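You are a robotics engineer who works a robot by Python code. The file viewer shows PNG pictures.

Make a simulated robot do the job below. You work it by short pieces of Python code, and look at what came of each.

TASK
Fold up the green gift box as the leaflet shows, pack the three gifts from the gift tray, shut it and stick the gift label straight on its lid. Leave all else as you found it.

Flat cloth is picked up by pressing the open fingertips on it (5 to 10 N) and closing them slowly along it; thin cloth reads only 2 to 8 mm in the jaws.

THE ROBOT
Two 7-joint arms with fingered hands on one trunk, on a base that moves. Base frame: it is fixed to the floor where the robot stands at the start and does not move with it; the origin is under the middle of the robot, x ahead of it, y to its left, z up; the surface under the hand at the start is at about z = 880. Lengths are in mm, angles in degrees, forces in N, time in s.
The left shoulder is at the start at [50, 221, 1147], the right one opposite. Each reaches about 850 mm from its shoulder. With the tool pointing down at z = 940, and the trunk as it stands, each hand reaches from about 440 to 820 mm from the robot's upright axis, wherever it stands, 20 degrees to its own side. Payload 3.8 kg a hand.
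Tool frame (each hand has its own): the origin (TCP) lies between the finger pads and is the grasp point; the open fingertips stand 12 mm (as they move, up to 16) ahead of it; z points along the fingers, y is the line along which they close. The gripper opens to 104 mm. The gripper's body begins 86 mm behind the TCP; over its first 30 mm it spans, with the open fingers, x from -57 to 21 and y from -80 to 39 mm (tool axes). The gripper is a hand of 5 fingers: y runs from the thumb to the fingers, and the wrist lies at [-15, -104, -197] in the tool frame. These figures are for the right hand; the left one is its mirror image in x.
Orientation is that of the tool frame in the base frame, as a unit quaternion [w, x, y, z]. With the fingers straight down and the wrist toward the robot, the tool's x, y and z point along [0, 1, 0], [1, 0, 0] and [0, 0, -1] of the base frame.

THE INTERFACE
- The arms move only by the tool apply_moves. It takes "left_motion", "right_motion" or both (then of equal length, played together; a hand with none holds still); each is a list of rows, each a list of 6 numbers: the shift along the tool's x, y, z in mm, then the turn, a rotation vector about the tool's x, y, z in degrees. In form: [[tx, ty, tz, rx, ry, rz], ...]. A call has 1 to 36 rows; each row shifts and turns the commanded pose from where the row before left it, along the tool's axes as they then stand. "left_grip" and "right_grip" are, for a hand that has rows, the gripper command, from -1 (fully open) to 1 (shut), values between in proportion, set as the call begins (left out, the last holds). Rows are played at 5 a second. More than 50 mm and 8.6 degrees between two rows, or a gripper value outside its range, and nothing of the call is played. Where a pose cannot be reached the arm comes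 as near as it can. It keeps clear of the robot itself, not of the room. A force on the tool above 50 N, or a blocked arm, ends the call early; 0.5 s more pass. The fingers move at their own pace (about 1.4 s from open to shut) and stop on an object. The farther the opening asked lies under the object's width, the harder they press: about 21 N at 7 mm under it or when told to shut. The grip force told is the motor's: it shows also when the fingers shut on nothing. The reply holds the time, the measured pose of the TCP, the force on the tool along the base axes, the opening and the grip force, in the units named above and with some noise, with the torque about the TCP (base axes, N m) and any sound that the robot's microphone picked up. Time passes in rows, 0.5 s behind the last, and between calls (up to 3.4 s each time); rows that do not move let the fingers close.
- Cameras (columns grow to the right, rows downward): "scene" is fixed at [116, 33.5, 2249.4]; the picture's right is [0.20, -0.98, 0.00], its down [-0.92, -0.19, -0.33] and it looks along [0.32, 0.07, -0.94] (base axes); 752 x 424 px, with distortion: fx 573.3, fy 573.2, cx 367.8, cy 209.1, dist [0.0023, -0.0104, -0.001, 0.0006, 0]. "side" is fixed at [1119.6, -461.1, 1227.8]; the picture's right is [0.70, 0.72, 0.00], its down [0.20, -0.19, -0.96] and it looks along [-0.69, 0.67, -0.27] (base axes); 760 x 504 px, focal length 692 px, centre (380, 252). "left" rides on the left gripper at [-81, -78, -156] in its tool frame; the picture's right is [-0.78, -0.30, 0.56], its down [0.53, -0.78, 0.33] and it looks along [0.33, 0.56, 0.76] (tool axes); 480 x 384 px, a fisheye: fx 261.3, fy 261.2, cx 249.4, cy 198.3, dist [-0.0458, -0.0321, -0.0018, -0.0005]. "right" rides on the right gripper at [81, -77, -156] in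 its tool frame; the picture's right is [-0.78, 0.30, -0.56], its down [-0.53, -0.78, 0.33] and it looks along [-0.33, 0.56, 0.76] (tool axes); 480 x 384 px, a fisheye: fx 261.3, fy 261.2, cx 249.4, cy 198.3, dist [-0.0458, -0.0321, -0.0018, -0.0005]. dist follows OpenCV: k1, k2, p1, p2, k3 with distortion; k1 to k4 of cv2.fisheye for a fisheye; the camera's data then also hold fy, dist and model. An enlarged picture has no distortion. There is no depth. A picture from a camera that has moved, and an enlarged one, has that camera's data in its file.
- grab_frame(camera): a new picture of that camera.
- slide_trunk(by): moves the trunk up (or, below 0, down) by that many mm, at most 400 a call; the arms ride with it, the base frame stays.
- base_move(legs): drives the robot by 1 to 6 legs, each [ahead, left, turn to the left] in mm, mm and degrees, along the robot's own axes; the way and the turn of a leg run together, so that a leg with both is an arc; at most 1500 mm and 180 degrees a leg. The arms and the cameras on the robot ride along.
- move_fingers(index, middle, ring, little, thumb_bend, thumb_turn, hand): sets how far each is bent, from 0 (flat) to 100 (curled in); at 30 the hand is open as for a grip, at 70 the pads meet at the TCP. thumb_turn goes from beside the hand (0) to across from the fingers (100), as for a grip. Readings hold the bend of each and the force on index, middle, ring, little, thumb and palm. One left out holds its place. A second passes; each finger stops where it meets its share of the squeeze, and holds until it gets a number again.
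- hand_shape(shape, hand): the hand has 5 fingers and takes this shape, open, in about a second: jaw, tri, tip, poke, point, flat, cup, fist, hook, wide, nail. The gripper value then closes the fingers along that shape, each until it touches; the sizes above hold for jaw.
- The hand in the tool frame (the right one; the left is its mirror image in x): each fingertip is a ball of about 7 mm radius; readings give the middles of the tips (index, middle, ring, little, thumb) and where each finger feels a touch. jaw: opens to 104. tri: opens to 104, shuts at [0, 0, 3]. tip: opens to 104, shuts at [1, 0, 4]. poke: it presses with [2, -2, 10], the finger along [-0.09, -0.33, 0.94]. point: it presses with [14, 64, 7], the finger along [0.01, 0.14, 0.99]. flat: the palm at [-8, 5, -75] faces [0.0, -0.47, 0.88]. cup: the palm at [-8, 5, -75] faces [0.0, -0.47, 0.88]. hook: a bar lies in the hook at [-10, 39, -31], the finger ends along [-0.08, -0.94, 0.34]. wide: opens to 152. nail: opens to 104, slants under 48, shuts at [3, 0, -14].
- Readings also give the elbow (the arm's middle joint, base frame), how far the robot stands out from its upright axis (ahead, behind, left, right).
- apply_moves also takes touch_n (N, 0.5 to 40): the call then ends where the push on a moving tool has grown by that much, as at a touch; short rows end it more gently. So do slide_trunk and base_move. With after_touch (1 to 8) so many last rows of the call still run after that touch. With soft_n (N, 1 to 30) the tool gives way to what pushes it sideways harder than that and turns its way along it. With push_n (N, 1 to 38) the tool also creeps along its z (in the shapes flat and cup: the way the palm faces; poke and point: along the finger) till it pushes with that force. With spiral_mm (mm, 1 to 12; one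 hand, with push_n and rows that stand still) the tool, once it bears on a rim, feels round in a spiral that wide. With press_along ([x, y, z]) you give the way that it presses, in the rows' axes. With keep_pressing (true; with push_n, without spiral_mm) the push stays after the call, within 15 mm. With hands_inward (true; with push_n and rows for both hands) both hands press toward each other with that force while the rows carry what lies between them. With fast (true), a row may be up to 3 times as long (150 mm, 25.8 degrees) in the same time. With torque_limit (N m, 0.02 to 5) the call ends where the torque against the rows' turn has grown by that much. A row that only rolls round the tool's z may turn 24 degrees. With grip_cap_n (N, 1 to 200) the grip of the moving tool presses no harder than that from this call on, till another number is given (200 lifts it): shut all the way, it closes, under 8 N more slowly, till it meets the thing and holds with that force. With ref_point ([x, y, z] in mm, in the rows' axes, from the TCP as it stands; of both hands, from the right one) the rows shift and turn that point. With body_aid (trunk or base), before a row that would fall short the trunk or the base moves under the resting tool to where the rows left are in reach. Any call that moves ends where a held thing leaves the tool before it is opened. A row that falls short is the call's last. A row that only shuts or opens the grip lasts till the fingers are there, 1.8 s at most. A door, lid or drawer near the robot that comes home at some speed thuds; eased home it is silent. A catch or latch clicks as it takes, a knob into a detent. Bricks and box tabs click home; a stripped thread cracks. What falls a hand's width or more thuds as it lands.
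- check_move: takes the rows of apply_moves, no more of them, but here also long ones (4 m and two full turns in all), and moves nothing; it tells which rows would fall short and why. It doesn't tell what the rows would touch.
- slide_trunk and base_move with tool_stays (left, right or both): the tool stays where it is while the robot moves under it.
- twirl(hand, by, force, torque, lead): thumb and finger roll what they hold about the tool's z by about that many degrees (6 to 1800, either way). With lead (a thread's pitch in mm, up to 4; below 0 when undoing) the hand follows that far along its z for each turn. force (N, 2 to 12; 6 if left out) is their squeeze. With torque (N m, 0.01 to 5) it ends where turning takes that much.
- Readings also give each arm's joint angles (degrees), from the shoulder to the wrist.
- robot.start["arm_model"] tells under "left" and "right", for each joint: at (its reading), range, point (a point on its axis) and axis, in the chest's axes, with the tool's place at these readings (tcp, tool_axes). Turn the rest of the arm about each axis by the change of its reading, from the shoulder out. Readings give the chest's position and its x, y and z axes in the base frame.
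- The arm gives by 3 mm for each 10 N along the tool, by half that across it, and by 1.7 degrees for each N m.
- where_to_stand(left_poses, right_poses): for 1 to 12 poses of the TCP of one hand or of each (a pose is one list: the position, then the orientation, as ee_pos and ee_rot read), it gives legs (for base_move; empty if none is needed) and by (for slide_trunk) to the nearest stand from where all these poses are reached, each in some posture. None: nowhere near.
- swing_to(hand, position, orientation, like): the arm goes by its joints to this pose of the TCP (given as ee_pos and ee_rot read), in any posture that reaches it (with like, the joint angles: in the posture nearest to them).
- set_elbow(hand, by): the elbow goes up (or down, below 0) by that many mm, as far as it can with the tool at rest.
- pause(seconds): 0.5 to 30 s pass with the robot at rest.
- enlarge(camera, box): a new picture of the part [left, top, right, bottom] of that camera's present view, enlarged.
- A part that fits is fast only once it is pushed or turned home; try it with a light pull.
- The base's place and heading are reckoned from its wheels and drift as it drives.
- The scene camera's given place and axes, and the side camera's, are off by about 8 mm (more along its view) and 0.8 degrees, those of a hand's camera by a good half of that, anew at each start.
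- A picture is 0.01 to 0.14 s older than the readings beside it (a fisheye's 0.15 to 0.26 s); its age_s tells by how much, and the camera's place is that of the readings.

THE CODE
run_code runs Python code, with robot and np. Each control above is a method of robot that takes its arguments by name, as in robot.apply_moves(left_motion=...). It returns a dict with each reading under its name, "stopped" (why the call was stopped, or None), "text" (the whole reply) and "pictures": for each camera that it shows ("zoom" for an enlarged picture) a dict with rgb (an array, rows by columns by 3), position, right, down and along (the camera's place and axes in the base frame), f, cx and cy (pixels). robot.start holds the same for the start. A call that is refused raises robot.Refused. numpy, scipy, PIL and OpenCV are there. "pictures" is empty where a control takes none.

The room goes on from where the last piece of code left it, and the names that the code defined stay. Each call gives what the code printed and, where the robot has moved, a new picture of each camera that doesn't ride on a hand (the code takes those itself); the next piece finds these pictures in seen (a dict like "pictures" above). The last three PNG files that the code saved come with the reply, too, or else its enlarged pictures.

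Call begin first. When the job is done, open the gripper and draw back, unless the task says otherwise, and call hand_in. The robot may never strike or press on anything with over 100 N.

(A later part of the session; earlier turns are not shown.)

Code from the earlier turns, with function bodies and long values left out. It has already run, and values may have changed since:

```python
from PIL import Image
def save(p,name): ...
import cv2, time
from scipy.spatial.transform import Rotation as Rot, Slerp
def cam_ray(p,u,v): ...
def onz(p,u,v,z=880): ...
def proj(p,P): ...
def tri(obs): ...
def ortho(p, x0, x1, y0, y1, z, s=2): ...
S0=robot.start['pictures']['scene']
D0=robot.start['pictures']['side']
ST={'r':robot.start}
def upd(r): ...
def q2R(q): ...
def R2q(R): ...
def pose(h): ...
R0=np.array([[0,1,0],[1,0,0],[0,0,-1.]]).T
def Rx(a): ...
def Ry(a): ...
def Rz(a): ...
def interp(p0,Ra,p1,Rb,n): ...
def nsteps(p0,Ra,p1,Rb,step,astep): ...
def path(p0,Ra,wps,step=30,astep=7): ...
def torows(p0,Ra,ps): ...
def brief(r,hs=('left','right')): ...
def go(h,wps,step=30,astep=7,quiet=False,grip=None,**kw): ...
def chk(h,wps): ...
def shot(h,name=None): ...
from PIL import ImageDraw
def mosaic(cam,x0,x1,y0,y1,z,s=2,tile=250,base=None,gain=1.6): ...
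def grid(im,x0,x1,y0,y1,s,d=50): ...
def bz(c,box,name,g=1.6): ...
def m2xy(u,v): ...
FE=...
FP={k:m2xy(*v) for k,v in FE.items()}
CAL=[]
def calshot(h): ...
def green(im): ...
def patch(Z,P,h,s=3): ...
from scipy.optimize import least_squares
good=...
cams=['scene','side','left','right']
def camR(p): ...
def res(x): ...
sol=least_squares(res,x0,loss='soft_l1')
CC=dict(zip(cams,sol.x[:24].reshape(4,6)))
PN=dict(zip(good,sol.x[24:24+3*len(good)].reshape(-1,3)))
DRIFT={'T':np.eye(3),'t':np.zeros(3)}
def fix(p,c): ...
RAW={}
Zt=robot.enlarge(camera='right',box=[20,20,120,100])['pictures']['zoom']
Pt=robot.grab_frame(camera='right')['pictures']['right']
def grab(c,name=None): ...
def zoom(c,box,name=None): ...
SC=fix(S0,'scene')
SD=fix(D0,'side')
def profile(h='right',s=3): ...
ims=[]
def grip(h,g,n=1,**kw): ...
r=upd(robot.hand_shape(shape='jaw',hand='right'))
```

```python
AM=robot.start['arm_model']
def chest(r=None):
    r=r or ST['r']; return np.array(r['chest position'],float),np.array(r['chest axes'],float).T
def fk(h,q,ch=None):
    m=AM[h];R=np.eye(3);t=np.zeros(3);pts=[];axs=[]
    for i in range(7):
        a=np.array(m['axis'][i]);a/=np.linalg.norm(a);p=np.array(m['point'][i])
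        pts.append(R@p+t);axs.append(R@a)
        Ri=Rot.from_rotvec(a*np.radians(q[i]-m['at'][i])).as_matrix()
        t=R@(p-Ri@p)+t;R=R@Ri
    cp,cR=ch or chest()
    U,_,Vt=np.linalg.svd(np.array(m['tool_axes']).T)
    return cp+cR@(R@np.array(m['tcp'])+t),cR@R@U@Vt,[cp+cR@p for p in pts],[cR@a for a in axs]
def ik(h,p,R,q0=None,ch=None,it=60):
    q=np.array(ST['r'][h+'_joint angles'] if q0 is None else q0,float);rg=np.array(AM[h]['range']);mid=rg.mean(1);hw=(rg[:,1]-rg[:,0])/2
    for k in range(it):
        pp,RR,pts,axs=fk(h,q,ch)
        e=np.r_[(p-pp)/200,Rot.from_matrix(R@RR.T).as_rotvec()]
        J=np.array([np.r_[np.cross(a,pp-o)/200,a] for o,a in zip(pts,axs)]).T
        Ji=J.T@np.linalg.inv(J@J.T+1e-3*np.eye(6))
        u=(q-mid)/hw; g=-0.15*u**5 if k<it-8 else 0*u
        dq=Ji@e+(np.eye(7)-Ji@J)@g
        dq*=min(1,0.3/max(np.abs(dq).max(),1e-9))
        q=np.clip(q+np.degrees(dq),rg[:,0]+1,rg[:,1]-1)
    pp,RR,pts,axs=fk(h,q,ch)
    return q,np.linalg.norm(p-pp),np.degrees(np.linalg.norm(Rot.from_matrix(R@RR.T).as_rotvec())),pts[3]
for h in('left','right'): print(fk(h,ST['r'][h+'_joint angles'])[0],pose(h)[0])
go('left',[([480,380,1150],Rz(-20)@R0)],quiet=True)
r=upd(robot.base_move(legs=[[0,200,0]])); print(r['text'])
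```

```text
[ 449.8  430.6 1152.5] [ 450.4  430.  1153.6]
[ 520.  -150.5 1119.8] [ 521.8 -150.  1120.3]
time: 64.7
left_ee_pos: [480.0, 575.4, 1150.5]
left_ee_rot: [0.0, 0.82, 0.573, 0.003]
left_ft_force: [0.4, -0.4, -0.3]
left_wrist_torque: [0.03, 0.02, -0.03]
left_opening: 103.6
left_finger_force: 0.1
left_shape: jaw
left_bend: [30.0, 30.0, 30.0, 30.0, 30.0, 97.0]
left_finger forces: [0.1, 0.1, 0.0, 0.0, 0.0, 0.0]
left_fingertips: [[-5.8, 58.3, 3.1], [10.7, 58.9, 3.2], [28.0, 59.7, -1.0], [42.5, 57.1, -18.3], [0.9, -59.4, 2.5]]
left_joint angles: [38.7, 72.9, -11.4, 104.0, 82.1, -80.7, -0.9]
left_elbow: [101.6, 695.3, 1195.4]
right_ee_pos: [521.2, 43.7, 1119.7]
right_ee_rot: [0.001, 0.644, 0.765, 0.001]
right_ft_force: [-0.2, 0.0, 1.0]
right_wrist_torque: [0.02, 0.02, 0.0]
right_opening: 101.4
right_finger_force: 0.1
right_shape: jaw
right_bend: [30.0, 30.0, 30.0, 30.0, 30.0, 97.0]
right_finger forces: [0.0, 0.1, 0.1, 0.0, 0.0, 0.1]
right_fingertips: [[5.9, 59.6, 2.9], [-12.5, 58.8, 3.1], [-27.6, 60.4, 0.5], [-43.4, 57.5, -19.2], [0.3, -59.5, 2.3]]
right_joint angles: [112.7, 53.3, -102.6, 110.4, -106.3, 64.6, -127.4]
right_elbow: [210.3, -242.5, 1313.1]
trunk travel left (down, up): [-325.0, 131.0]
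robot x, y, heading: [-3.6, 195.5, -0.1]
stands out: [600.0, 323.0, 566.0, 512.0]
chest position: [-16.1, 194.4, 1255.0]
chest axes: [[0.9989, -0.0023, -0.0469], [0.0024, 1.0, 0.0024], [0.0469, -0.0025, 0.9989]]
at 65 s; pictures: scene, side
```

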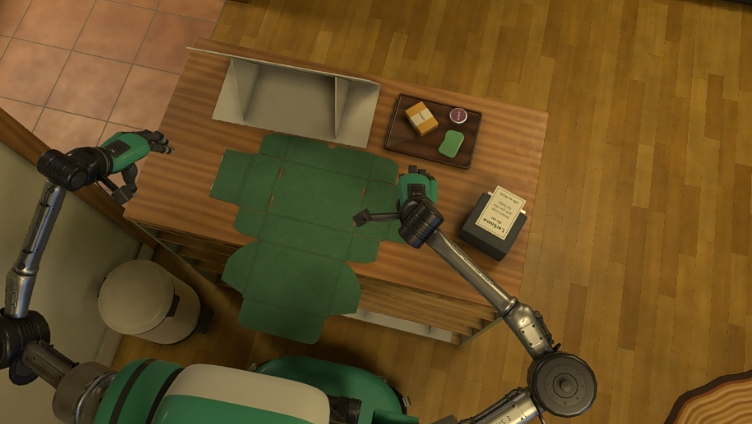

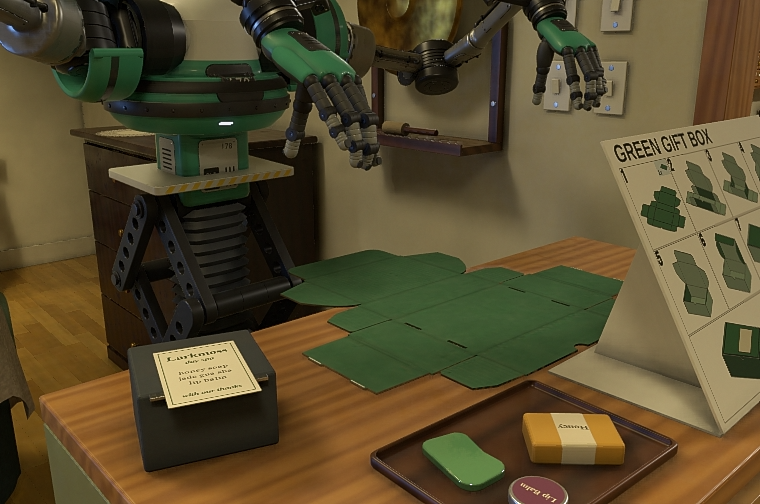

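```python
def Rax(ax,a): 
    ax=np.array(ax,float); return Rot.from_rotvec(ax/np.linalg.norm(ax)*np.radians(a)).as_matrix()
def ori(yaw,pitch=0,roll=0):
    # yaw about base z; pitch>0: fingers point forward (wrist sinks); roll about the forward axis (>0: wrist leans to the right)
    return Rz(yaw)@Rx(roll)@Ry(-pitch)@R0
go('right',[([480,-20,1220],ori(20))],quiet=True)
q,e,a,el=ik('right',np.array([520,20,1200.]),ori(40),q0=[50,50,-20,95,60,-80,10]);print(q,e,a,el)
r=upd(robot.swing_to(hand='right',position=[520,20,1200],orientation=R2q(ori(40)),like=[float(x) for x in q])); brief(r)
go('right',[([560,120,1040],ori(45))])
def featoff(h,keys):
    p=grab(h);out={}
    for k in keys:
        P=FP[k];uv=proj(p,PN[k]);H,W=p['rgb'].shape[:2]
        if not(25<uv[0]<W-25 and 25<uv[1]<H-25): continue
        w=max(30,p['f']*45/np.linalg.norm(P-p['position']))
        Z=zoom(h,[max(0,uv[0]-w*1.25),max(0,uv[1]-w),min(W,uv[0]+w*1.25),min(H,uv[1]+w)])
        T=green(patch(CAL[0]['z'][k],P,20)); I=green(patch(Z,PN[k],32))
        m=cv2.matchTemplate(I,T,cv2.TM_CCOEFF_NORMED); _,mx,_,loc=cv2.minMaxLoc(m);c0=(m.shape[0]-1)/2
        print(h,k,np.array([-(loc[1]-c0)/3,-(loc[0]-c0)/3]),round(mx,2))
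featoff('right',['slotL1','slotL2','slotR1','slotR2','tabL1','tabL2','notch'])
featoff('left',['slotL1','slotL2','slotR1','slotR2','tabL1','tabL2','notch'])
```

```text
[ 83.7  51.4 -54.5  98.   85.5 -82.1   3.7] 2.842170943040401e-14 3.043738678238757e-14 [ 223.  -237.7 1239.2]
left pos [ 481.9  578.4 1148.3] F [0.3, 0.1, -0.1] open 103.6 ff [0.0, 0.0, 0.1, 0.0, 0.0, 0.0] J [ 38  73 -12 104  82 -80  -1]
right pos [ 520.1   19.8 1199.6] F [0.0, 0.0, -0.6] open 101.4 ff [0.0, 0.0, 0.1, 0.1, 0.0, 0.0] J [ 83  52 -54  98  86 -82   3]
right pos [ 560.3  117.9 1039. ] F [0.3, -0.3, 0.0] open 101.4 ff [0.0, 0.1, 0.1, 0.1, 0.0, 0.0] J [ 72  38 -65  91  72 -65   3]
right slotL1 [-0.  -0.3] 0.98
right slotL2 [-0. -1.] 0.98
right slotR1 [ 2.  -0.7] 0.99
right slotR2 [ 1.7 -1.3] 0.99
right tabL1 [-1. -0.] 1.0
right tabL2 [-1.3 -1. ] 0.99
right notch [1.7 0.3] 1.0
left slotL1 [-0.3  1. ] 0.98
left slotL2 [-0.3  1.3] 0.98
left slotR1 [-0.   1.3] 0.96
left slotR2 [-0.3  1.3] 0.93
left tabL1 [-0.3  0.7] 1.0
left tabL2 [-0.  1.] 1.0
left notch [-0.3  1.3] 1.0
at 73 s; pictures: scene, side, 319_zoom.png, 320_zoom.png, 321_zoom.png
```

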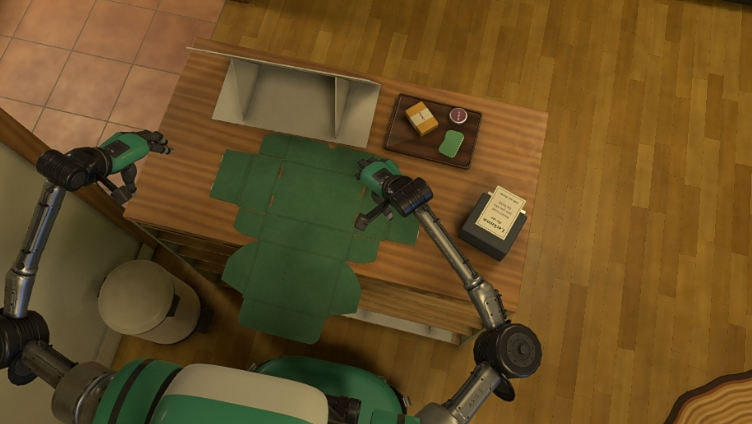

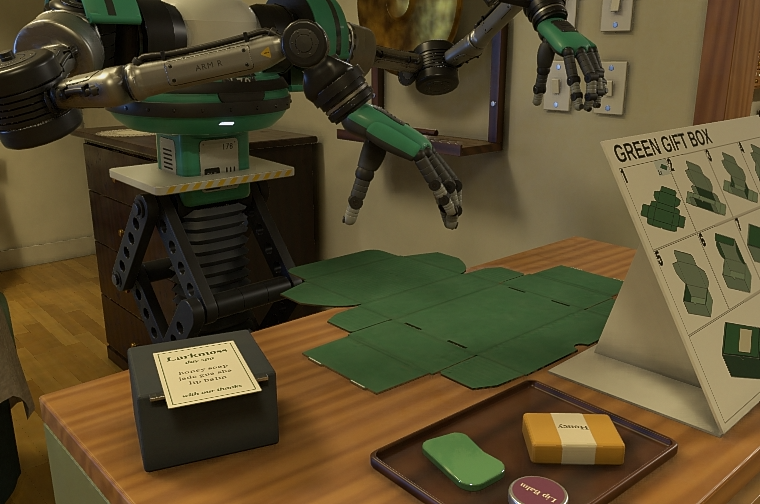

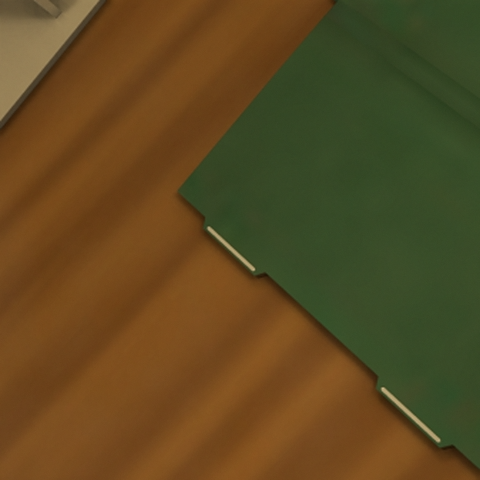

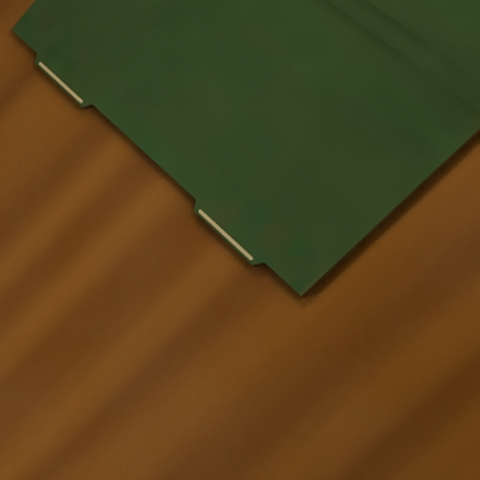

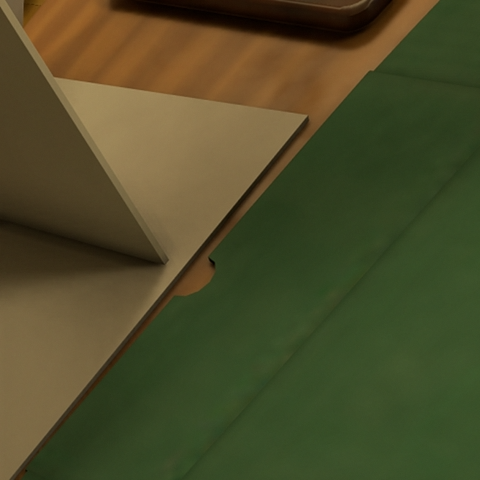

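```python
c0=np.mean([PN[k] for k in('slotL1','slotL2','slotR1','slotR2')],0)
dv=PN['tabL1']+PN['tabL2']-PN['tabR1']-PN['tabR2']; yaw0=np.degrees(np.arctan2(-dv[0],dv[1])); print(c0,yaw0)
src=np.array([FE[k] for k in good],np.float32); B=np.array([Rz(-yaw0)@(PN[k]-c0) for k in good])
Hm,_=cv2.findHomography(src,B[:,:2].astype(np.float32))
def b(u,v): return cv2.perspectiveTransform(np.array([[[u,v]]],np.float32),Hm)[0,0]
for n,uv in dict(frontTL=(380,88),frontTR=(834,106),frontBL=(374,235),frontBR=(828,253),earFL=[(379,91),(290,95),(239,117),(236,216),(243,224),(373,229)],backTL=(361,535),backTR=(816,553),backBL=(356,680),backBR=(809,698),lid=[(371,684),(360,971),(783,988),(794,700)],dustL=[(350,687),(325,699),(287,735),(240,802),(236,906),(360,957)],tuck=[(370,973),(368,1065),(385,1097),(412,1106),(725,1119),(771,990)],outerL=[(367,234),(221,227),(209,529),(352,535)],innerL=[(207,235),(66,235),(55,509),(196,521),(59,270),(52,472)],outerR=[(981,256),(969,560)],innerR=[(991,266),(1135,277),(1124,551),(979,551)],slot=[(375,275),(384,275),(381,335)],notch=[(585,96),(626,98),(605,118)]).items():
    print(n,[b(*x).round(1).tolist() for x in (uv if isinstance(uv,list) else [uv])])
```

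```text
[587.4 267.8 886.1] -2.5744919867439697
frontTL [[146.60000610351562, 112.5]]
frontTR [[146.39999389648438, -113.5]]
frontBL [[73.69999694824219, 112.5999984741211]]
frontBR [[73.5, -113.4000015258789]]
earFL [[145.10000610351562, 112.9000015258789], [141.39999389648438, 157.10000610351562], [129.60000610351562, 182.0], [80.5, 181.60000610351562], [76.5999984741211, 178.0], [76.69999694824219, 113.19999694824219]]
backTL [[-75.30000305175781, 113.30000305175781]]
backTR [[-75.4000015258789, -113.4000015258789]]
backBL [[-147.39999389648438, 113.0]]
backBR [[-147.5, -112.80000305175781]]
lid [[-149.10000610351562, 105.5], [-292.0, 105.4000015258789], [-292.1000061035156, -105.5999984741211], [-148.8000030517578, -105.4000015258789]]
dustL [[-151.0, 115.9000015258789], [-157.5, 128.10000610351562], [-176.10000610351562, 146.3000030517578], [-210.3000030517578, 168.39999389648438], [-262.1000061035156, 168.39999389648438], [-285.0, 105.69999694824219]]
tuck [[-292.70001220703125, 100.4000015258789], [-338.6000061035156, 99.5999984741211], [-354.1000061035156, 90.5], [-358.1000061035156, 76.9000015258789], [-358.3999938964844, -79.30000305175781], [-293.29998779296875, -99.5999984741211]]
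outerL [[74.0999984741211, 116.0999984741211], [74.69999694824219, 188.89999389648438], [-75.30000305175781, 189.10000610351562], [-75.5, 117.80000305175781]]
innerL [[70.5, 195.6999969482422], [67.80000305175781, 265.79998779296875], [-68.4000015258789, 266.1000061035156], [-71.5999984741211, 195.6999969482422], [50.29999923706055, 268.70001220703125], [-50.0, 268.29998779296875]]
outerR [[75.0, -189.5], [-76.0, -189.60000610351562]]
innerR [[70.19999694824219, -194.6999969482422], [67.5, -266.3999938964844], [-68.5, -266.5], [-71.30000305175781, -194.39999389648438]]
slot [[53.900001525878906, 111.30000305175781], [54.099998474121094, 106.9000015258789], [24.299999237060547, 107.19999694824219]]
notch [[146.60000610351562, 10.399999618530273], [146.39999389648438, -10.0], [136.10000610351562, 0.0]]
at 73 s; pictures: none, as the robot has not moved
```

```python
BOX=dict(x=587.4,y=267.8,z=884.6,yaw=-2.57,F=0,B=0,FL=0,FR=0,BL=0,BR=0,SL=0,SR=0,RL=0,RR=0,lid=0,DL=0,DR=0,T=0,pitch=0,roll=0)
def hinge(fr,o,d,ang):
    # child frame: x out from the crease, y along the crease, z inner face normal
    R,t=fr; d=np.array([d[0],d[1],0.]); Rc=np.array([d,np.cross([0,0,1],d),[0,0,1]]).T@Ry(-ang)
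    return R@Rc,t+R@np.array([o[0],o[1],0.])
def panels(b):
    fr={};pl={}
    fr['base']=(Rz(b['yaw'])@Ry(b.get('pitch',0))@Rx(b.get('roll',0)),np.array([b['x'],b['y'],b['z']])); pl['base']=[(74.5,115),(74.5,-115),(-75,-115),(-75,115)]
    fr['F']=hinge(fr['base'],(74.5,0),(1,0),b['F']); pl['F']=[(0,113),(72,113),(72,10),(62,0),(72,-10),(72,-113),(0,-113)]
    fr['B']=hinge(fr['base'],(-75,0),(-1,0),b['B']); pl['B']=[(0,113),(73,113),(73,-113),(0,-113)]
    ear=[(0,2),(65,2),(69,6),(69,55),(44,67),(0,70.5)]
    for w in 'FB':
        for s,sn in(('L',1),('R',-1)):
            k=sn if w=='F' else -sn
            fr[w+s]=hinge(fr[w],(0,113*k),(0,k),b[w+s]); pl[w+s]=[(a,-k*c) for a,c in ear]
    fr['lid']=hinge(fr['B'],(73.5,0),(1,0),b['lid']); pl['lid']=[(0,105.5),(143.7,105.5),(143.7,-105.5),(0,-105.5)]
    fr['T']=hinge(fr['lid'],(144,0),(1,0),b['T']); pl['T']=[(0,100),(46,99.6),(56,96),(62,90),(66,79),(66,-79),(62,-90),(56,-96),(46,-99.6),(0,-100)]
    dust=[(0,1),(10.4,2.5),(22.6,9),(41,27.6),(63,62),(63,113.6),(0,136.5)]
    for s,sn in(('L',1),('R',-1)):
        k=-sn; fr['D'+s]=hinge(fr['lid'],(0,105.5*k),(0,k),b['D'+s]); pl['D'+s]=[(a,-k*c) for a,c in dust]
        fr['S'+s]=hinge(fr['base'],(0,115*sn),(0,sn),b['S'+s]); pl['S'+s]=[(0,75),(74,75),(74,-75),(0,-75)]
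        fr['M'+s]=hinge(fr['S'+s],(74,0),(1,0),b['R'+s]/2); pl['M'+s]=[(0,71),(6,71),(6,-71),(0,-71)]
        fr['R'+s]=hinge(fr['M'+s],(6,0),(1,0),b['R'+s]/2); pl['R'+s]=[(0,71),(71,68),(71,53),(74.5,51),(74.5,27),(71,25),(71,-25),(74.5,-27),(74.5,-51),(71,-53),(71,-68),(0,-71)]
    return fr,pl
def bp(name,x,y,z=0,b=None):
    R,t=panels(b or BOX)[0][name]; return t+R@np.array([x,y,z],float)
def overlay(p,b=None,g=1.7,only=None):
    I=Image.fromarray(np.clip(p['rgb']*g,0,255).astype(np.uint8));D=ImageDraw.Draw(I)
    fr,pl=panels(b or BOX)
    for k in pl:
        if only and k not in only: continue
        R,t=fr[k];P=np.array([t+R@np.array([x,y,0]) for x,y in pl[k]+pl[k][:1]])
        P=np.concatenate([np.linspace(P[i],P[i+1],6) for i in range(len(P)-1)])
        if ((P-p['position'])@p['along']).min()<10: continue
        D.line([tuple(x) for x in proj(p,P)],fill=(255,60,255) if k[0] in'FB' else (0,255,255) if k[0] in 'SMR' else (255,255,0),width=1)
    return I
def zat(c,P,r):
    p=SC if c=='scene' else SD if c=='side' else grab(c)
    uv=proj(p,P);w=p['f']*r/np.linalg.norm(np.array(P)-p['position']);H,W=p['rgb'].shape[:2]
    return zoom(c,[max(0,uv[0]-w),max(0,uv[1]-w*H/W),min(W,uv[0]+w),min(H,uv[1]+w*H/W)])
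def bright(p,g=1.7): return Image.fromarray(np.clip(p['rgb']*g,0,255).astype(np.uint8))
def tips(h):
    p,R=pose(h); return np.array([p+R@np.array(t) for t in ST['r'][h+'_fingertips']])
def shape(h,s): 
    return upd(robot.hand_shape(shape=s,hand=h))
def at(P,R,l): return (np.array(P,float)-R@np.array(l,float),R)
def wait(s=0.6): return upd(robot.pause(seconds=s))
shape('right','flat'); MID=np.array(ST['r']['right_fingertips'][1])
Rh=ori(68,12)
print(ik('right',*at([615,230,893],Rh,MID)))
go('right',[at([615,230,960],Rh,MID),at([615,230,905],Rh,MID)])
print(tips('right'))
r=go('right',[at([615,230,885],Rh,MID)],step=1.5,touch_n=2)
print(tips('right'))
overlay(zat('side',[580,220,930],260)).save('a.png')
```

```text
(array([ 49.4,  25.7, -54.4,  64.9,  89.1, -49.9, -55.7]), np.float64(3.2155493553843715e-13), np.float64(3.206867457649246e-14), array([ 232.9, -130.2, 1077.8]))
right pos [567.9 143.5 867.6] F [-0.2, -0.6, -0.1] open 0.1 ff [0.0, 0.1, 0.1, 0.1, 0.0, 0.1] J [ 54  29 -62  67  94 -47 -54]
[[588.6 228.6 906.9]
 [615.2 230.9 910. ]
 [633.2 215.  911.3]
 [642.5 184.1 916.7]
 [546.6 200.3 925.3]]
right pos [570.2 144.4 848.8] F [-0.1, -0.5, 0.6] open 0.1 ff [0.9, 0.3, 0.0, 0.0, 0.0, 0.0] J [ 52  27 -61  63  95 -46 -57]
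  > right_touch: [[11.2, 93.1, -16.1], -, -, -, -]
[[592.4 230.6 889.4]
 [616.9 232.3 890.9]
 [634.9 216.5 892.4]
 [645.2 184.2 896.4]
 [548.3 201.4 906.1]]
at 79 s; pictures: scene, side, a.png
```

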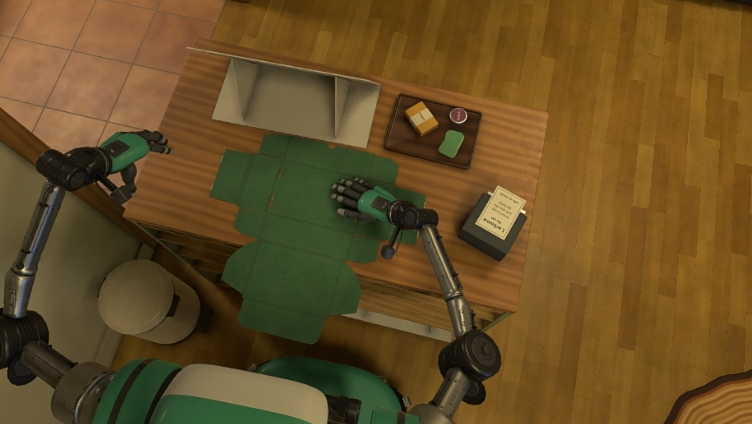

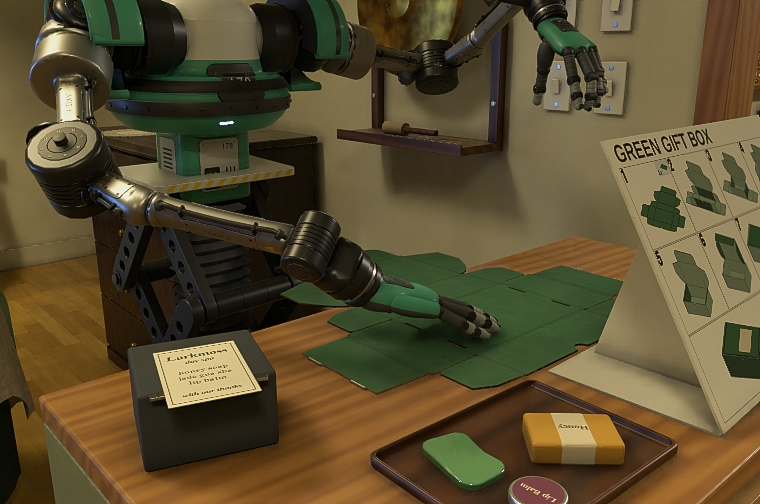

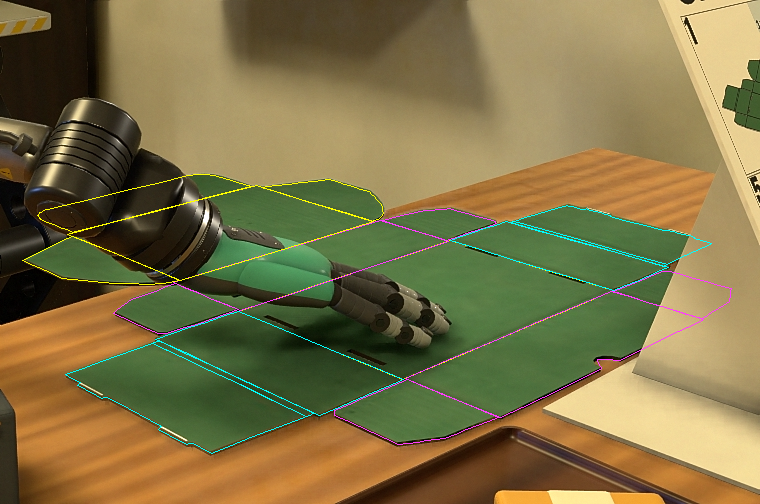

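```python
def res2(x):
    Pn=x[24:24+3*len(good)].reshape(-1,3)
    return np.r_[res(x),(Pn[:,2]-883.2)/0.5]
sol=least_squares(res2,sol.x,loss='soft_l1')
CC=dict(zip(cams,sol.x[:24].reshape(4,6)));PN=dict(zip(good,sol.x[24:24+3*len(good)].reshape(-1,3)))
with np.printoptions(precision=2): print(CC)
SC=fix(S0,'scene');SD=fix(D0,'side')
c0=np.mean([PN[k] for k in('slotL1','slotL2','slotR1','slotR2')],0)
dv=PN['tabL1']+PN['tabL2']-PN['tabR1']-PN['tabR2']; yaw0=np.degrees(np.arctan2(-dv[0],dv[1])); print(c0,yaw0,np.linalg.norm(dv)/2)
BOX.update(x=c0[0],y=c0[1],z=881.6,yaw=yaw0)
def rel(h,d,n=1,hold=0,**kw):
    p,R=pose(h); rows=[[float(x) for x in R.T@np.array(d,float)/n]+[0,0,0]]*n+[[0]*6]*hold
    return upd(robot.apply_moves(**{h+'_motion':rows},**kw))
for i in range(8):
    r=rel('right',[0,0,-2],2,2); print(r['right_ee_pos'],r['right_ft_force'],r['right_finger forces'],tips('right')[:,2])
    if r['right_ft_force'][2]>9: break
```

```text
{'scene': array([-2.12, -0.92,  5.7 , -0.27, -0.19,  0.35]), 'side': array([ 2.09, -1.51, -0.73, -0.24, -0.03, -0.02]), 'left': array([ 2.23,  1.1 ,  0.5 , -0.18, -0.4 ,  0.04]), 'right': array([-3.52, -1.18,  1.97, -0.69, -0.51, -0.01])}
[587.5 267.8 883.2] -2.575715731928222 537.4803190081578
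[569.0, 143.8, 847.0] [0.8, -0.4, 2.3] [0.6, 1.9, 0.0, 0.1, 0.0, 0.1] [890.  889.3 890.7 894.7 904.4]
[569.2, 144.1, 845.3] [-0.1, 0.4, 3.1] [0.1, 3.0, 0.5, 0.0, 0.0, 0.0] [890.7 888.7 889.9 893.6 902.9]
[569.8, 145.6, 844.8] [-1.1, 0.0, 5.1] [0.2, 4.6, 0.2, 0.0, 0.1, 0.0] [890.9 889.  889.4 893.7 902.7]
[569.7, 146.1, 844.4] [0.4, 0.3, 7.2] [0.2, 6.8, 0.0, 0.0, 0.1, 0.0] [890.9 888.3 889.7 894.7 902.4]
[569.9, 146.5, 842.7] [0.9, 0.4, 8.9] [0.1, 7.3, 1.1, 0.1, 0.0, 0.1] [889.4 888.2 888.3 892.  901.1]
[570.4, 146.2, 842.3] [-0.7, -0.9, 9.9] [0.1, 9.5, 0.0, 0.0, 0.0, 0.1] [889.4 887.3 889.  892.1 900.8]
at 86 s; pictures: scene, side
```

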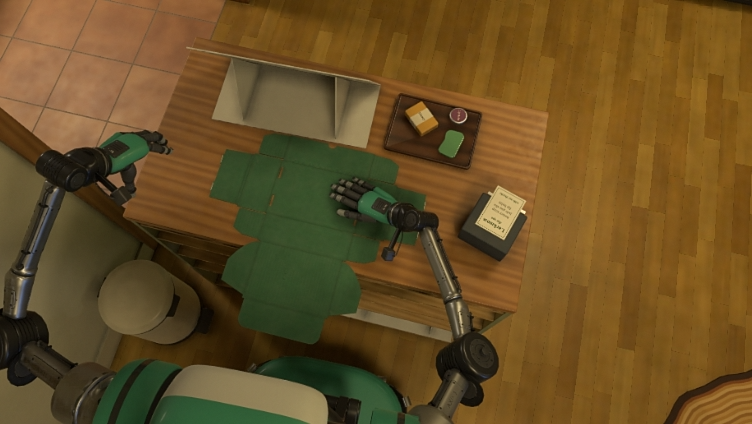

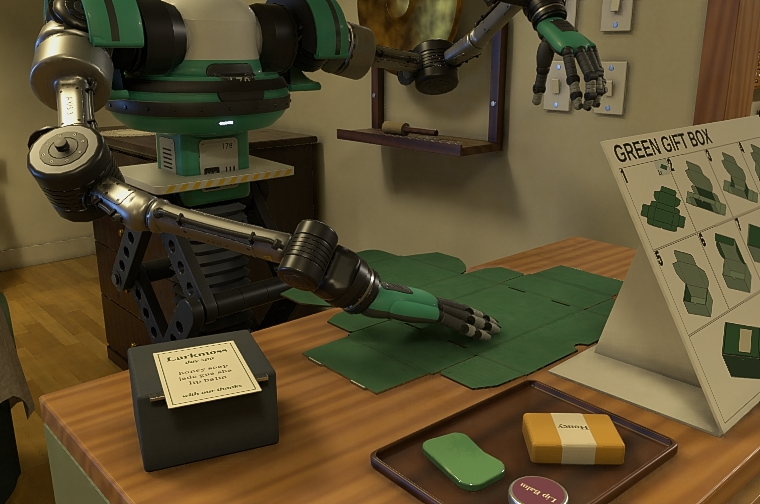

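```python
r=shape('left','point'); LT=np.array(r['left_fingertips'][0]); print(r['left_fingertips'],r['chest position'])
Rl=Rz(8)@Ry(-8)@Rx(-97)@R0; print(Rl.T)
def arcB(th,rad=117,v=85,off=-9):
    b=dict(BOX);b['B']=th; return bp('B',rad,-v,off,b)
wp=[at([440,560,1050],Rz(0)@Rx(-50)@R0,LT),at([395,520,930],Rl,LT),at([390,500,858],Rl,LT)]
q=None
for p_,R_ in wp+[at(arcB(t),Rl,LT) for t in(-7,30,60,90,120)]:
    q,e,a,el=ik('left',p_,R_,q);print(p_,q,round(e,1),round(a,1),el)
chk('left',wp+[at(arcB(t),Rl,LT) for t in(-7,30,60,90,120)])
```

```text
[[-14.3, 64.9, -1.7], [9.6, -8.0, -51.6], [25.3, -11.0, -57.0], [37.5, -10.0, -60.9], [-18.1, 33.4, -26.8]] [-17.5, 197.2, 1254.6]
[[ 0.2 -0.1 -1. ]
 [ 1.   0.1  0.1]
 [ 0.1 -1.   0.1]]
[ 375.1  567.9 1038. ] [-17.6  41.9  40.3 108.9  98.4 -77.7   7.3] 0.0 0.0 [ -26.3  627.5 1053.2]
[333.8 507.9 907.1] [-11.9  10.4  35.9  79.3 119.  -87.4 -19.1] 0.0 0.0 [-25.2 488.  971.9]
[328.8 487.9 835.1] [ -6.8  10.5  32.9  61.9 117.3 -91.1 -32.1] 0.0 0.0 [  0.8 487.1 968.5]
[340.3 349.2 835.5] [-15.    0.4  18.2  77.7 117.9 -74.7 -36.1] 0.0 0.0 [-38.9 429.5 966.2]
[349.5 348.7 909.4] [-21.    1.6  16.4  96.3 117.1 -67.1 -24.6] 0.0 0.0 [-68.  435.  974.3]
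[388.9 347.  955.5] [-16.9   3.6  14.9 101.4 113.9 -61.6 -15.6] 0.0 0.0 [-47.3 444.4 969.1]
[446.2 344.4 975.7] [ -7.    5.3  12.8  96.5 110.5 -58.6 -10.8] 0.0 0.0 [  3.  451.7 962. ]
[505.8 341.7 964.5] [  5.1   4.8  11.9  82.4 108.8 -59.5 -13.3] 0.0 0.0 [ 64.6 448.8 964.1]
every row is in reach
left fingertips at the last pose, as now bent (base frame): [[569.0, 353.0, 986.0], [495.0, 391.0, 947.0], [494.0, 394.0, 931.0], [496.0, 397.0, 918.0], [534.0, 375.0, 983.0]]
at 88 s; pictures: scene, side
```

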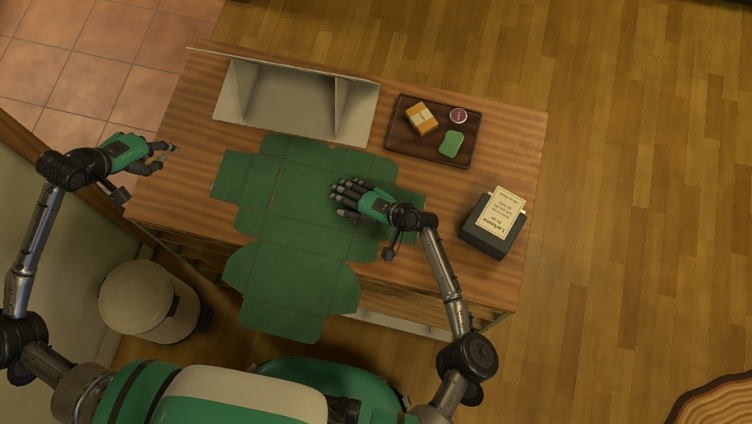

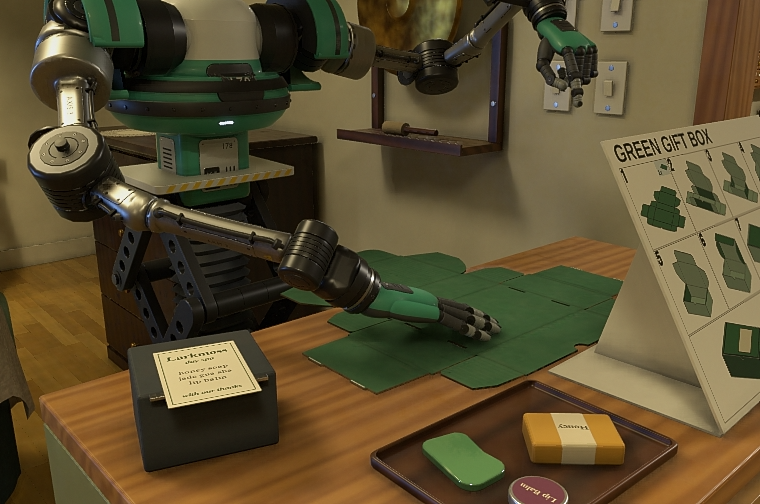

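```python
r=go('left',wp[:2],step=25,astep=6); r=go('left',wp[2:],step=15); brief(r,('right',)); print(tips('left'))
bright(grab('left')).save('a.png')
```

```text
left pos [334.3 508.6 905.7] F [0.3, 0.6, 0.0] open 96.3 ff [0.0, 0.0, 0.0, 0.0, 0.1, 0.0] J [-13  12  34  80 122 -85 -20]
  > right_touch: [-, [-11.2, 104.9, -14.9], -, -, -]
left pos [330.2 487.9 837.2] F [-0.1, -0.1, 0.5] open 96.3 ff [0.0, 0.0, 0.0, 0.0, 0.0, 0.1] J [ -8  12  31  62 120 -90 -32]
  > right_touch: [-, [-10.9, 105.3, -14.7], -, -, -]
right pos [570.2 146.6 842.7] F [-0.3, 0.1, 9.2] open 0.1 ff [0.0, 10.0, 0.0, 0.0, 0.1, 0.1] J [ 51  26 -60  62  97 -46 -61]
  > right_touch: [-, [-10.9, 105.3, -14.7], -, -, -]
[[389.  497.  859.6]
 [318.2 543.1 819.5]
 [316.4 544.3 803. ]
 [319.5 548.9 791.1]
 [355.8 520.  855.8]]
at 94 s; pictures: scene, side, a.png
```

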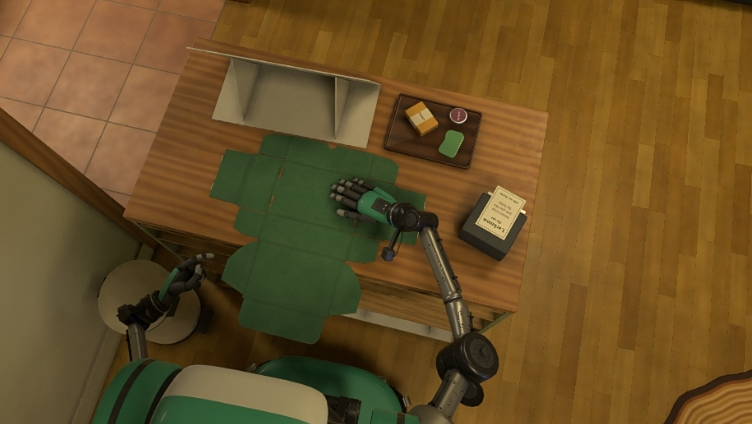

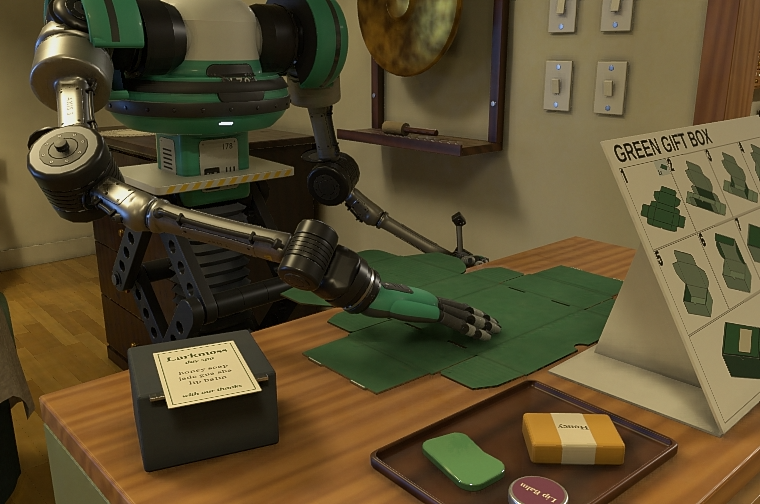

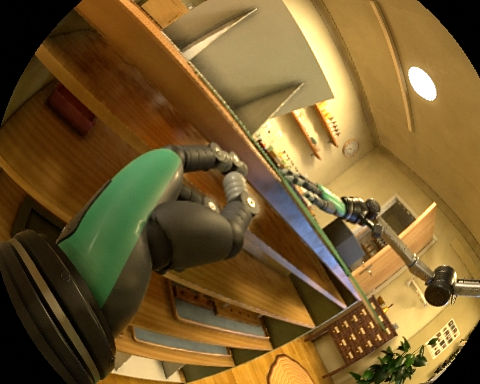

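```python
r=go('left',[at(arcB(-7),Rl,LT)],step=10,quiet=True)
def log(h,tag=''):
    r=wait(0.8); print(tag,tips(h)[0],'F',r[h+'_ft_force'],'ff',r[h+'_finger forces'],'| other F',r[('left' if h=='right' else 'right')+'_ft_force'], r['stopped'] or '')
    return r
log('left')
for t in (3,10,20,30,45):
    go('left',[at(arcB(t),Rl,LT)],step=6,quiet=True); log('left',t)
b=dict(BOX);b['B']=45
overlay(zat('side',[500,270,950],280),b).save('a.png')
```

```text
[400.3 359.4 857.3] F [-1.1, 0.4, -0.3] ff [0.0, 0.0, 0.0, 0.1, 0.0, 0.0] | other F [0.2, 0.3, 12.1] 
3 [396.1 357.8 876.2] F [0.0, -0.3, -0.2] ff [0.9, 0.1, 0.0, 0.0, 0.0, 0.1] | other F [-0.1, -0.2, 10.5] 
10 [396.9 359.  890.4] F [-1.5, -0.7, -2.0] ff [1.9, 0.0, 0.0, 0.0, 0.0, 0.0] | other F [-0.5, 0.9, 10.2] 
20 [400.5 357.4 914.5] F [0.0, 0.6, -2.5] ff [2.5, 0.1, 0.0, 0.0, 0.0, 0.0] | other F [-1.0, -0.4, 11.6] 
30 [407.5 359.3 930.9] F [-1.9, 0.1, -2.2] ff [2.9, 0.1, 0.0, 0.1, 0.1, 0.1] | other F [1.3, 1.7, 11.6] 
45 [426.1 358.3 958.4] F [-0.6, -0.6, -1.3] ff [2.0, 0.1, 0.0, 0.1, 0.0, 0.0] | other F [-0.3, 0.7, 9.8]
at 109 s; pictures: scene, side, a.png
```

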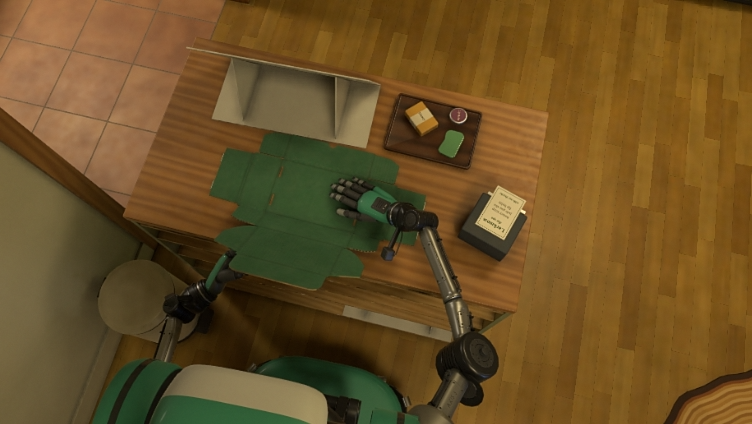

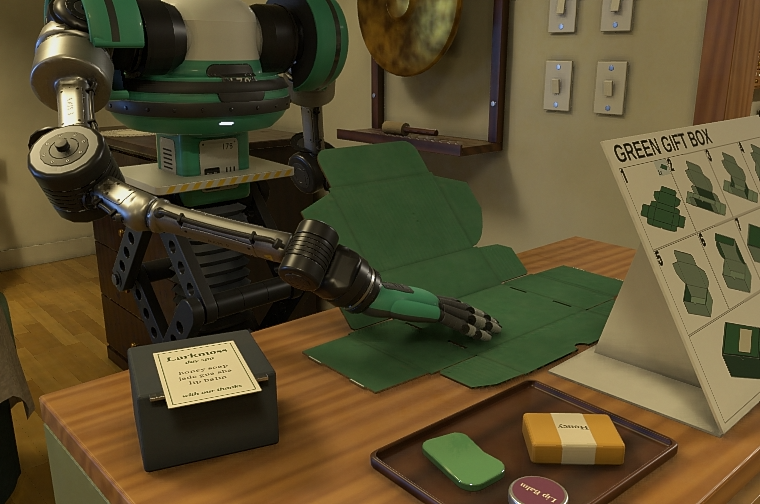

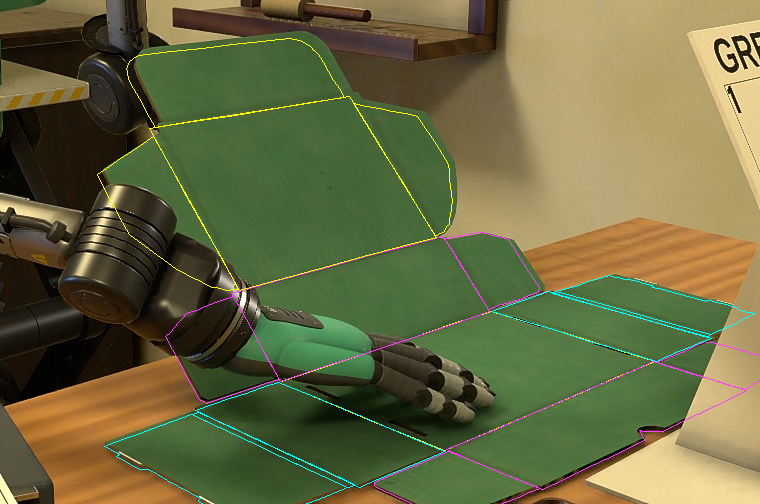

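```python
for t in (60,75,90):
    go('left',[at(arcB(t-7),Rl,LT),at(arcB(t),Rl,LT)],step=6,quiet=True); log('left',t)
b=dict(BOX);b['B']=90
overlay(zat('side',[520,270,1000],300),b).save('a.png')
for t in (80,70,60,50,40):
    go('left',[at(arcB(t),Rl,LT)],step=6,quiet=True); r=log('left',t)
    if r['left_finger forces'][0]<0.2: break
```

```text
60 [449.4 357.8 978.1] F [-1.7, -0.9, -2.3] ff [2.3, 0.1, 0.1, 0.1, 0.1, 0.0] | other F [1.5, 0.6, 10.9] 
75 [473.1 355.3 991.9] F [-2.1, 0.7, 0.1] ff [2.1, 0.1, 0.1, 0.0, 0.0, 0.1] | other F [1.3, 0.0, 9.6] 
90 [507.1 352.7 999.1] F [-2.4, -0.9, -0.4] ff [1.7, 0.0, 0.1, 0.0, 0.0, 0.1] | other F [1.9, 1.0, 10.0] 
80 [484.7 356.6 994.1] F [-0.2, 0.5, 0.4] ff [1.1, 0.0, 0.1, 0.1, 0.1, 0.0] | other F [2.4, -0.2, 9.7] 
70 [467.3 355.4 985.1] F [-0.7, 0.3, 0.6] ff [0.6, 0.0, 0.0, 0.1, 0.0, 0.0] | other F [1.1, 1.1, 9.3] 
60 [448. 356. 979.] F [-0.8, 1.0, 0.1] ff [0.3, 0.1, 0.0, 0.0, 0.0, 0.0] | other F [1.6, -0.1, 10.3] 
50 [430.9 358.  964.6] F [0.1, 0.3, 0.0] ff [0.0, 0.0, 0.1, 0.0, 0.0, 0.0] | other F [0.1, 0.2, 9.0]
at 124 s; pictures: scene, side, a.png
```

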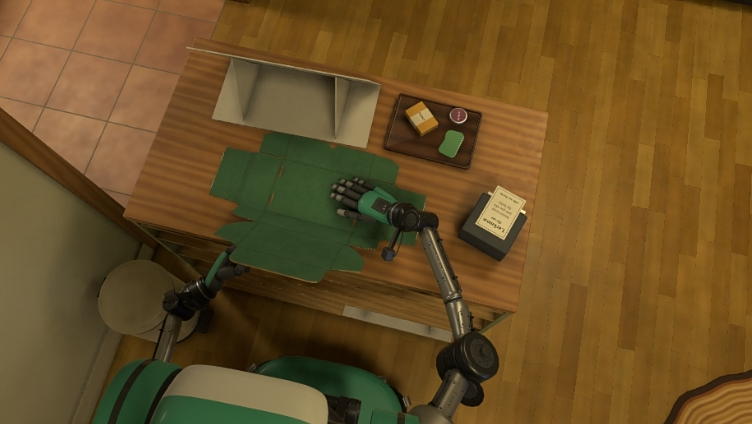

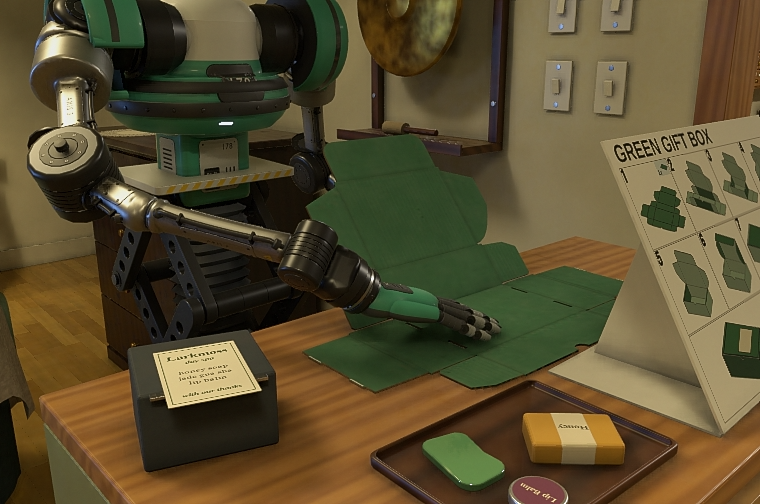

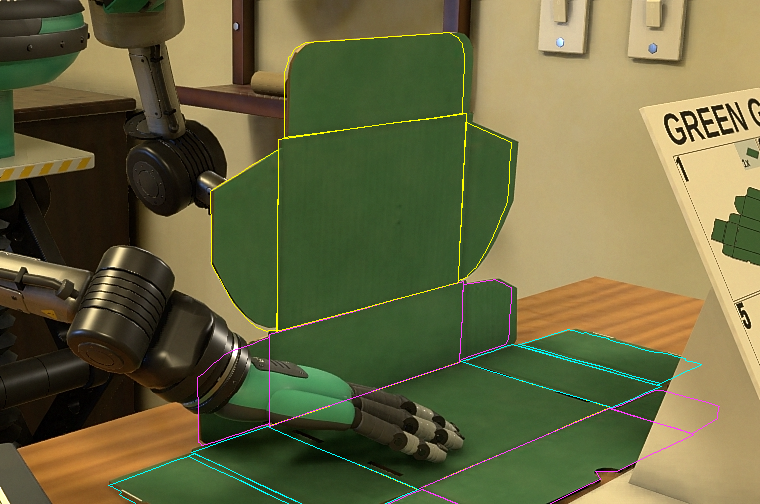

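```python
def brief(r,hs=('left','right')):
    if r.get('stopped'): print('STOPPED:',r['stopped'])
    for h in hs:
        print(h,'pos',np.array(r[h+'_ee_pos']),'F',r[h+'_ft_force'],'open',r[h+'_opening'],'ff',r[h+'_finger forces'],'J',np.round(r[h+'_joint angles']).astype(int))
    extra(r)
def extra(r):
    for l in r['text'].split('\n'):
        k=l.split(':')[0]
        if not(k.startswith(('left_','right_')) or k in('time','trunk travel left (down, up)','robot x, y, heading','stands out','chest position','chest axes')): print('  >',l)
def go(h,wps,step=30,astep=7,quiet=False,grip=None,**kw):
    p0,Ra=pose(h); rows=torows(p0,Ra,path(p0,Ra,wps,step,astep))
    for i in range(0,len(rows),36):
        a={h+'_motion':rows[i:i+36]}
        if grip is not None: a[h+'_grip']=grip
        r=upd(robot.apply_moves(**a,**kw))
        if r['stopped']: break
        if quiet or i+36<len(rows): extra(r)
    if not quiet or r['stopped']: brief(r,(h,))
    return r
rel('left',[-75,0,0],5)
r=rel('right',[-60,0,0],12); brief(r); print(tips('right'))
BOX.update(x=528,B=51,yaw=-4)
overlay(zat('scene',[500,270,900],330)).save('a.png')
```

```text
left pos [297.9 347.2 942.8] F [-0.3, -0.9, 0.2] open 0.0 ff [0.0, 0.1, 0.0, 0.0, 0.0, 0.0] J [-36  12  11 109 132 -58 -30]
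right pos [514.9 143.9 843.4] F [3.9, -0.1, 10.0] open 95.8 ff [0.1, 9.5, 0.0, 0.0, 0.0, 0.0] J [ 45  36 -62  82  90 -40 -48]
  > right joints allow a turn about the tool's z of: [220.0, -90.0]
[[538.4 229.4 889.7]
 [562.3 231.1 886.7]
 [579.8 213.9 889.8]
 [589.4 180.6 893.2]
 [493.2 199.7 902. ]]
at 129 s; pictures: scene, side, a.png
```

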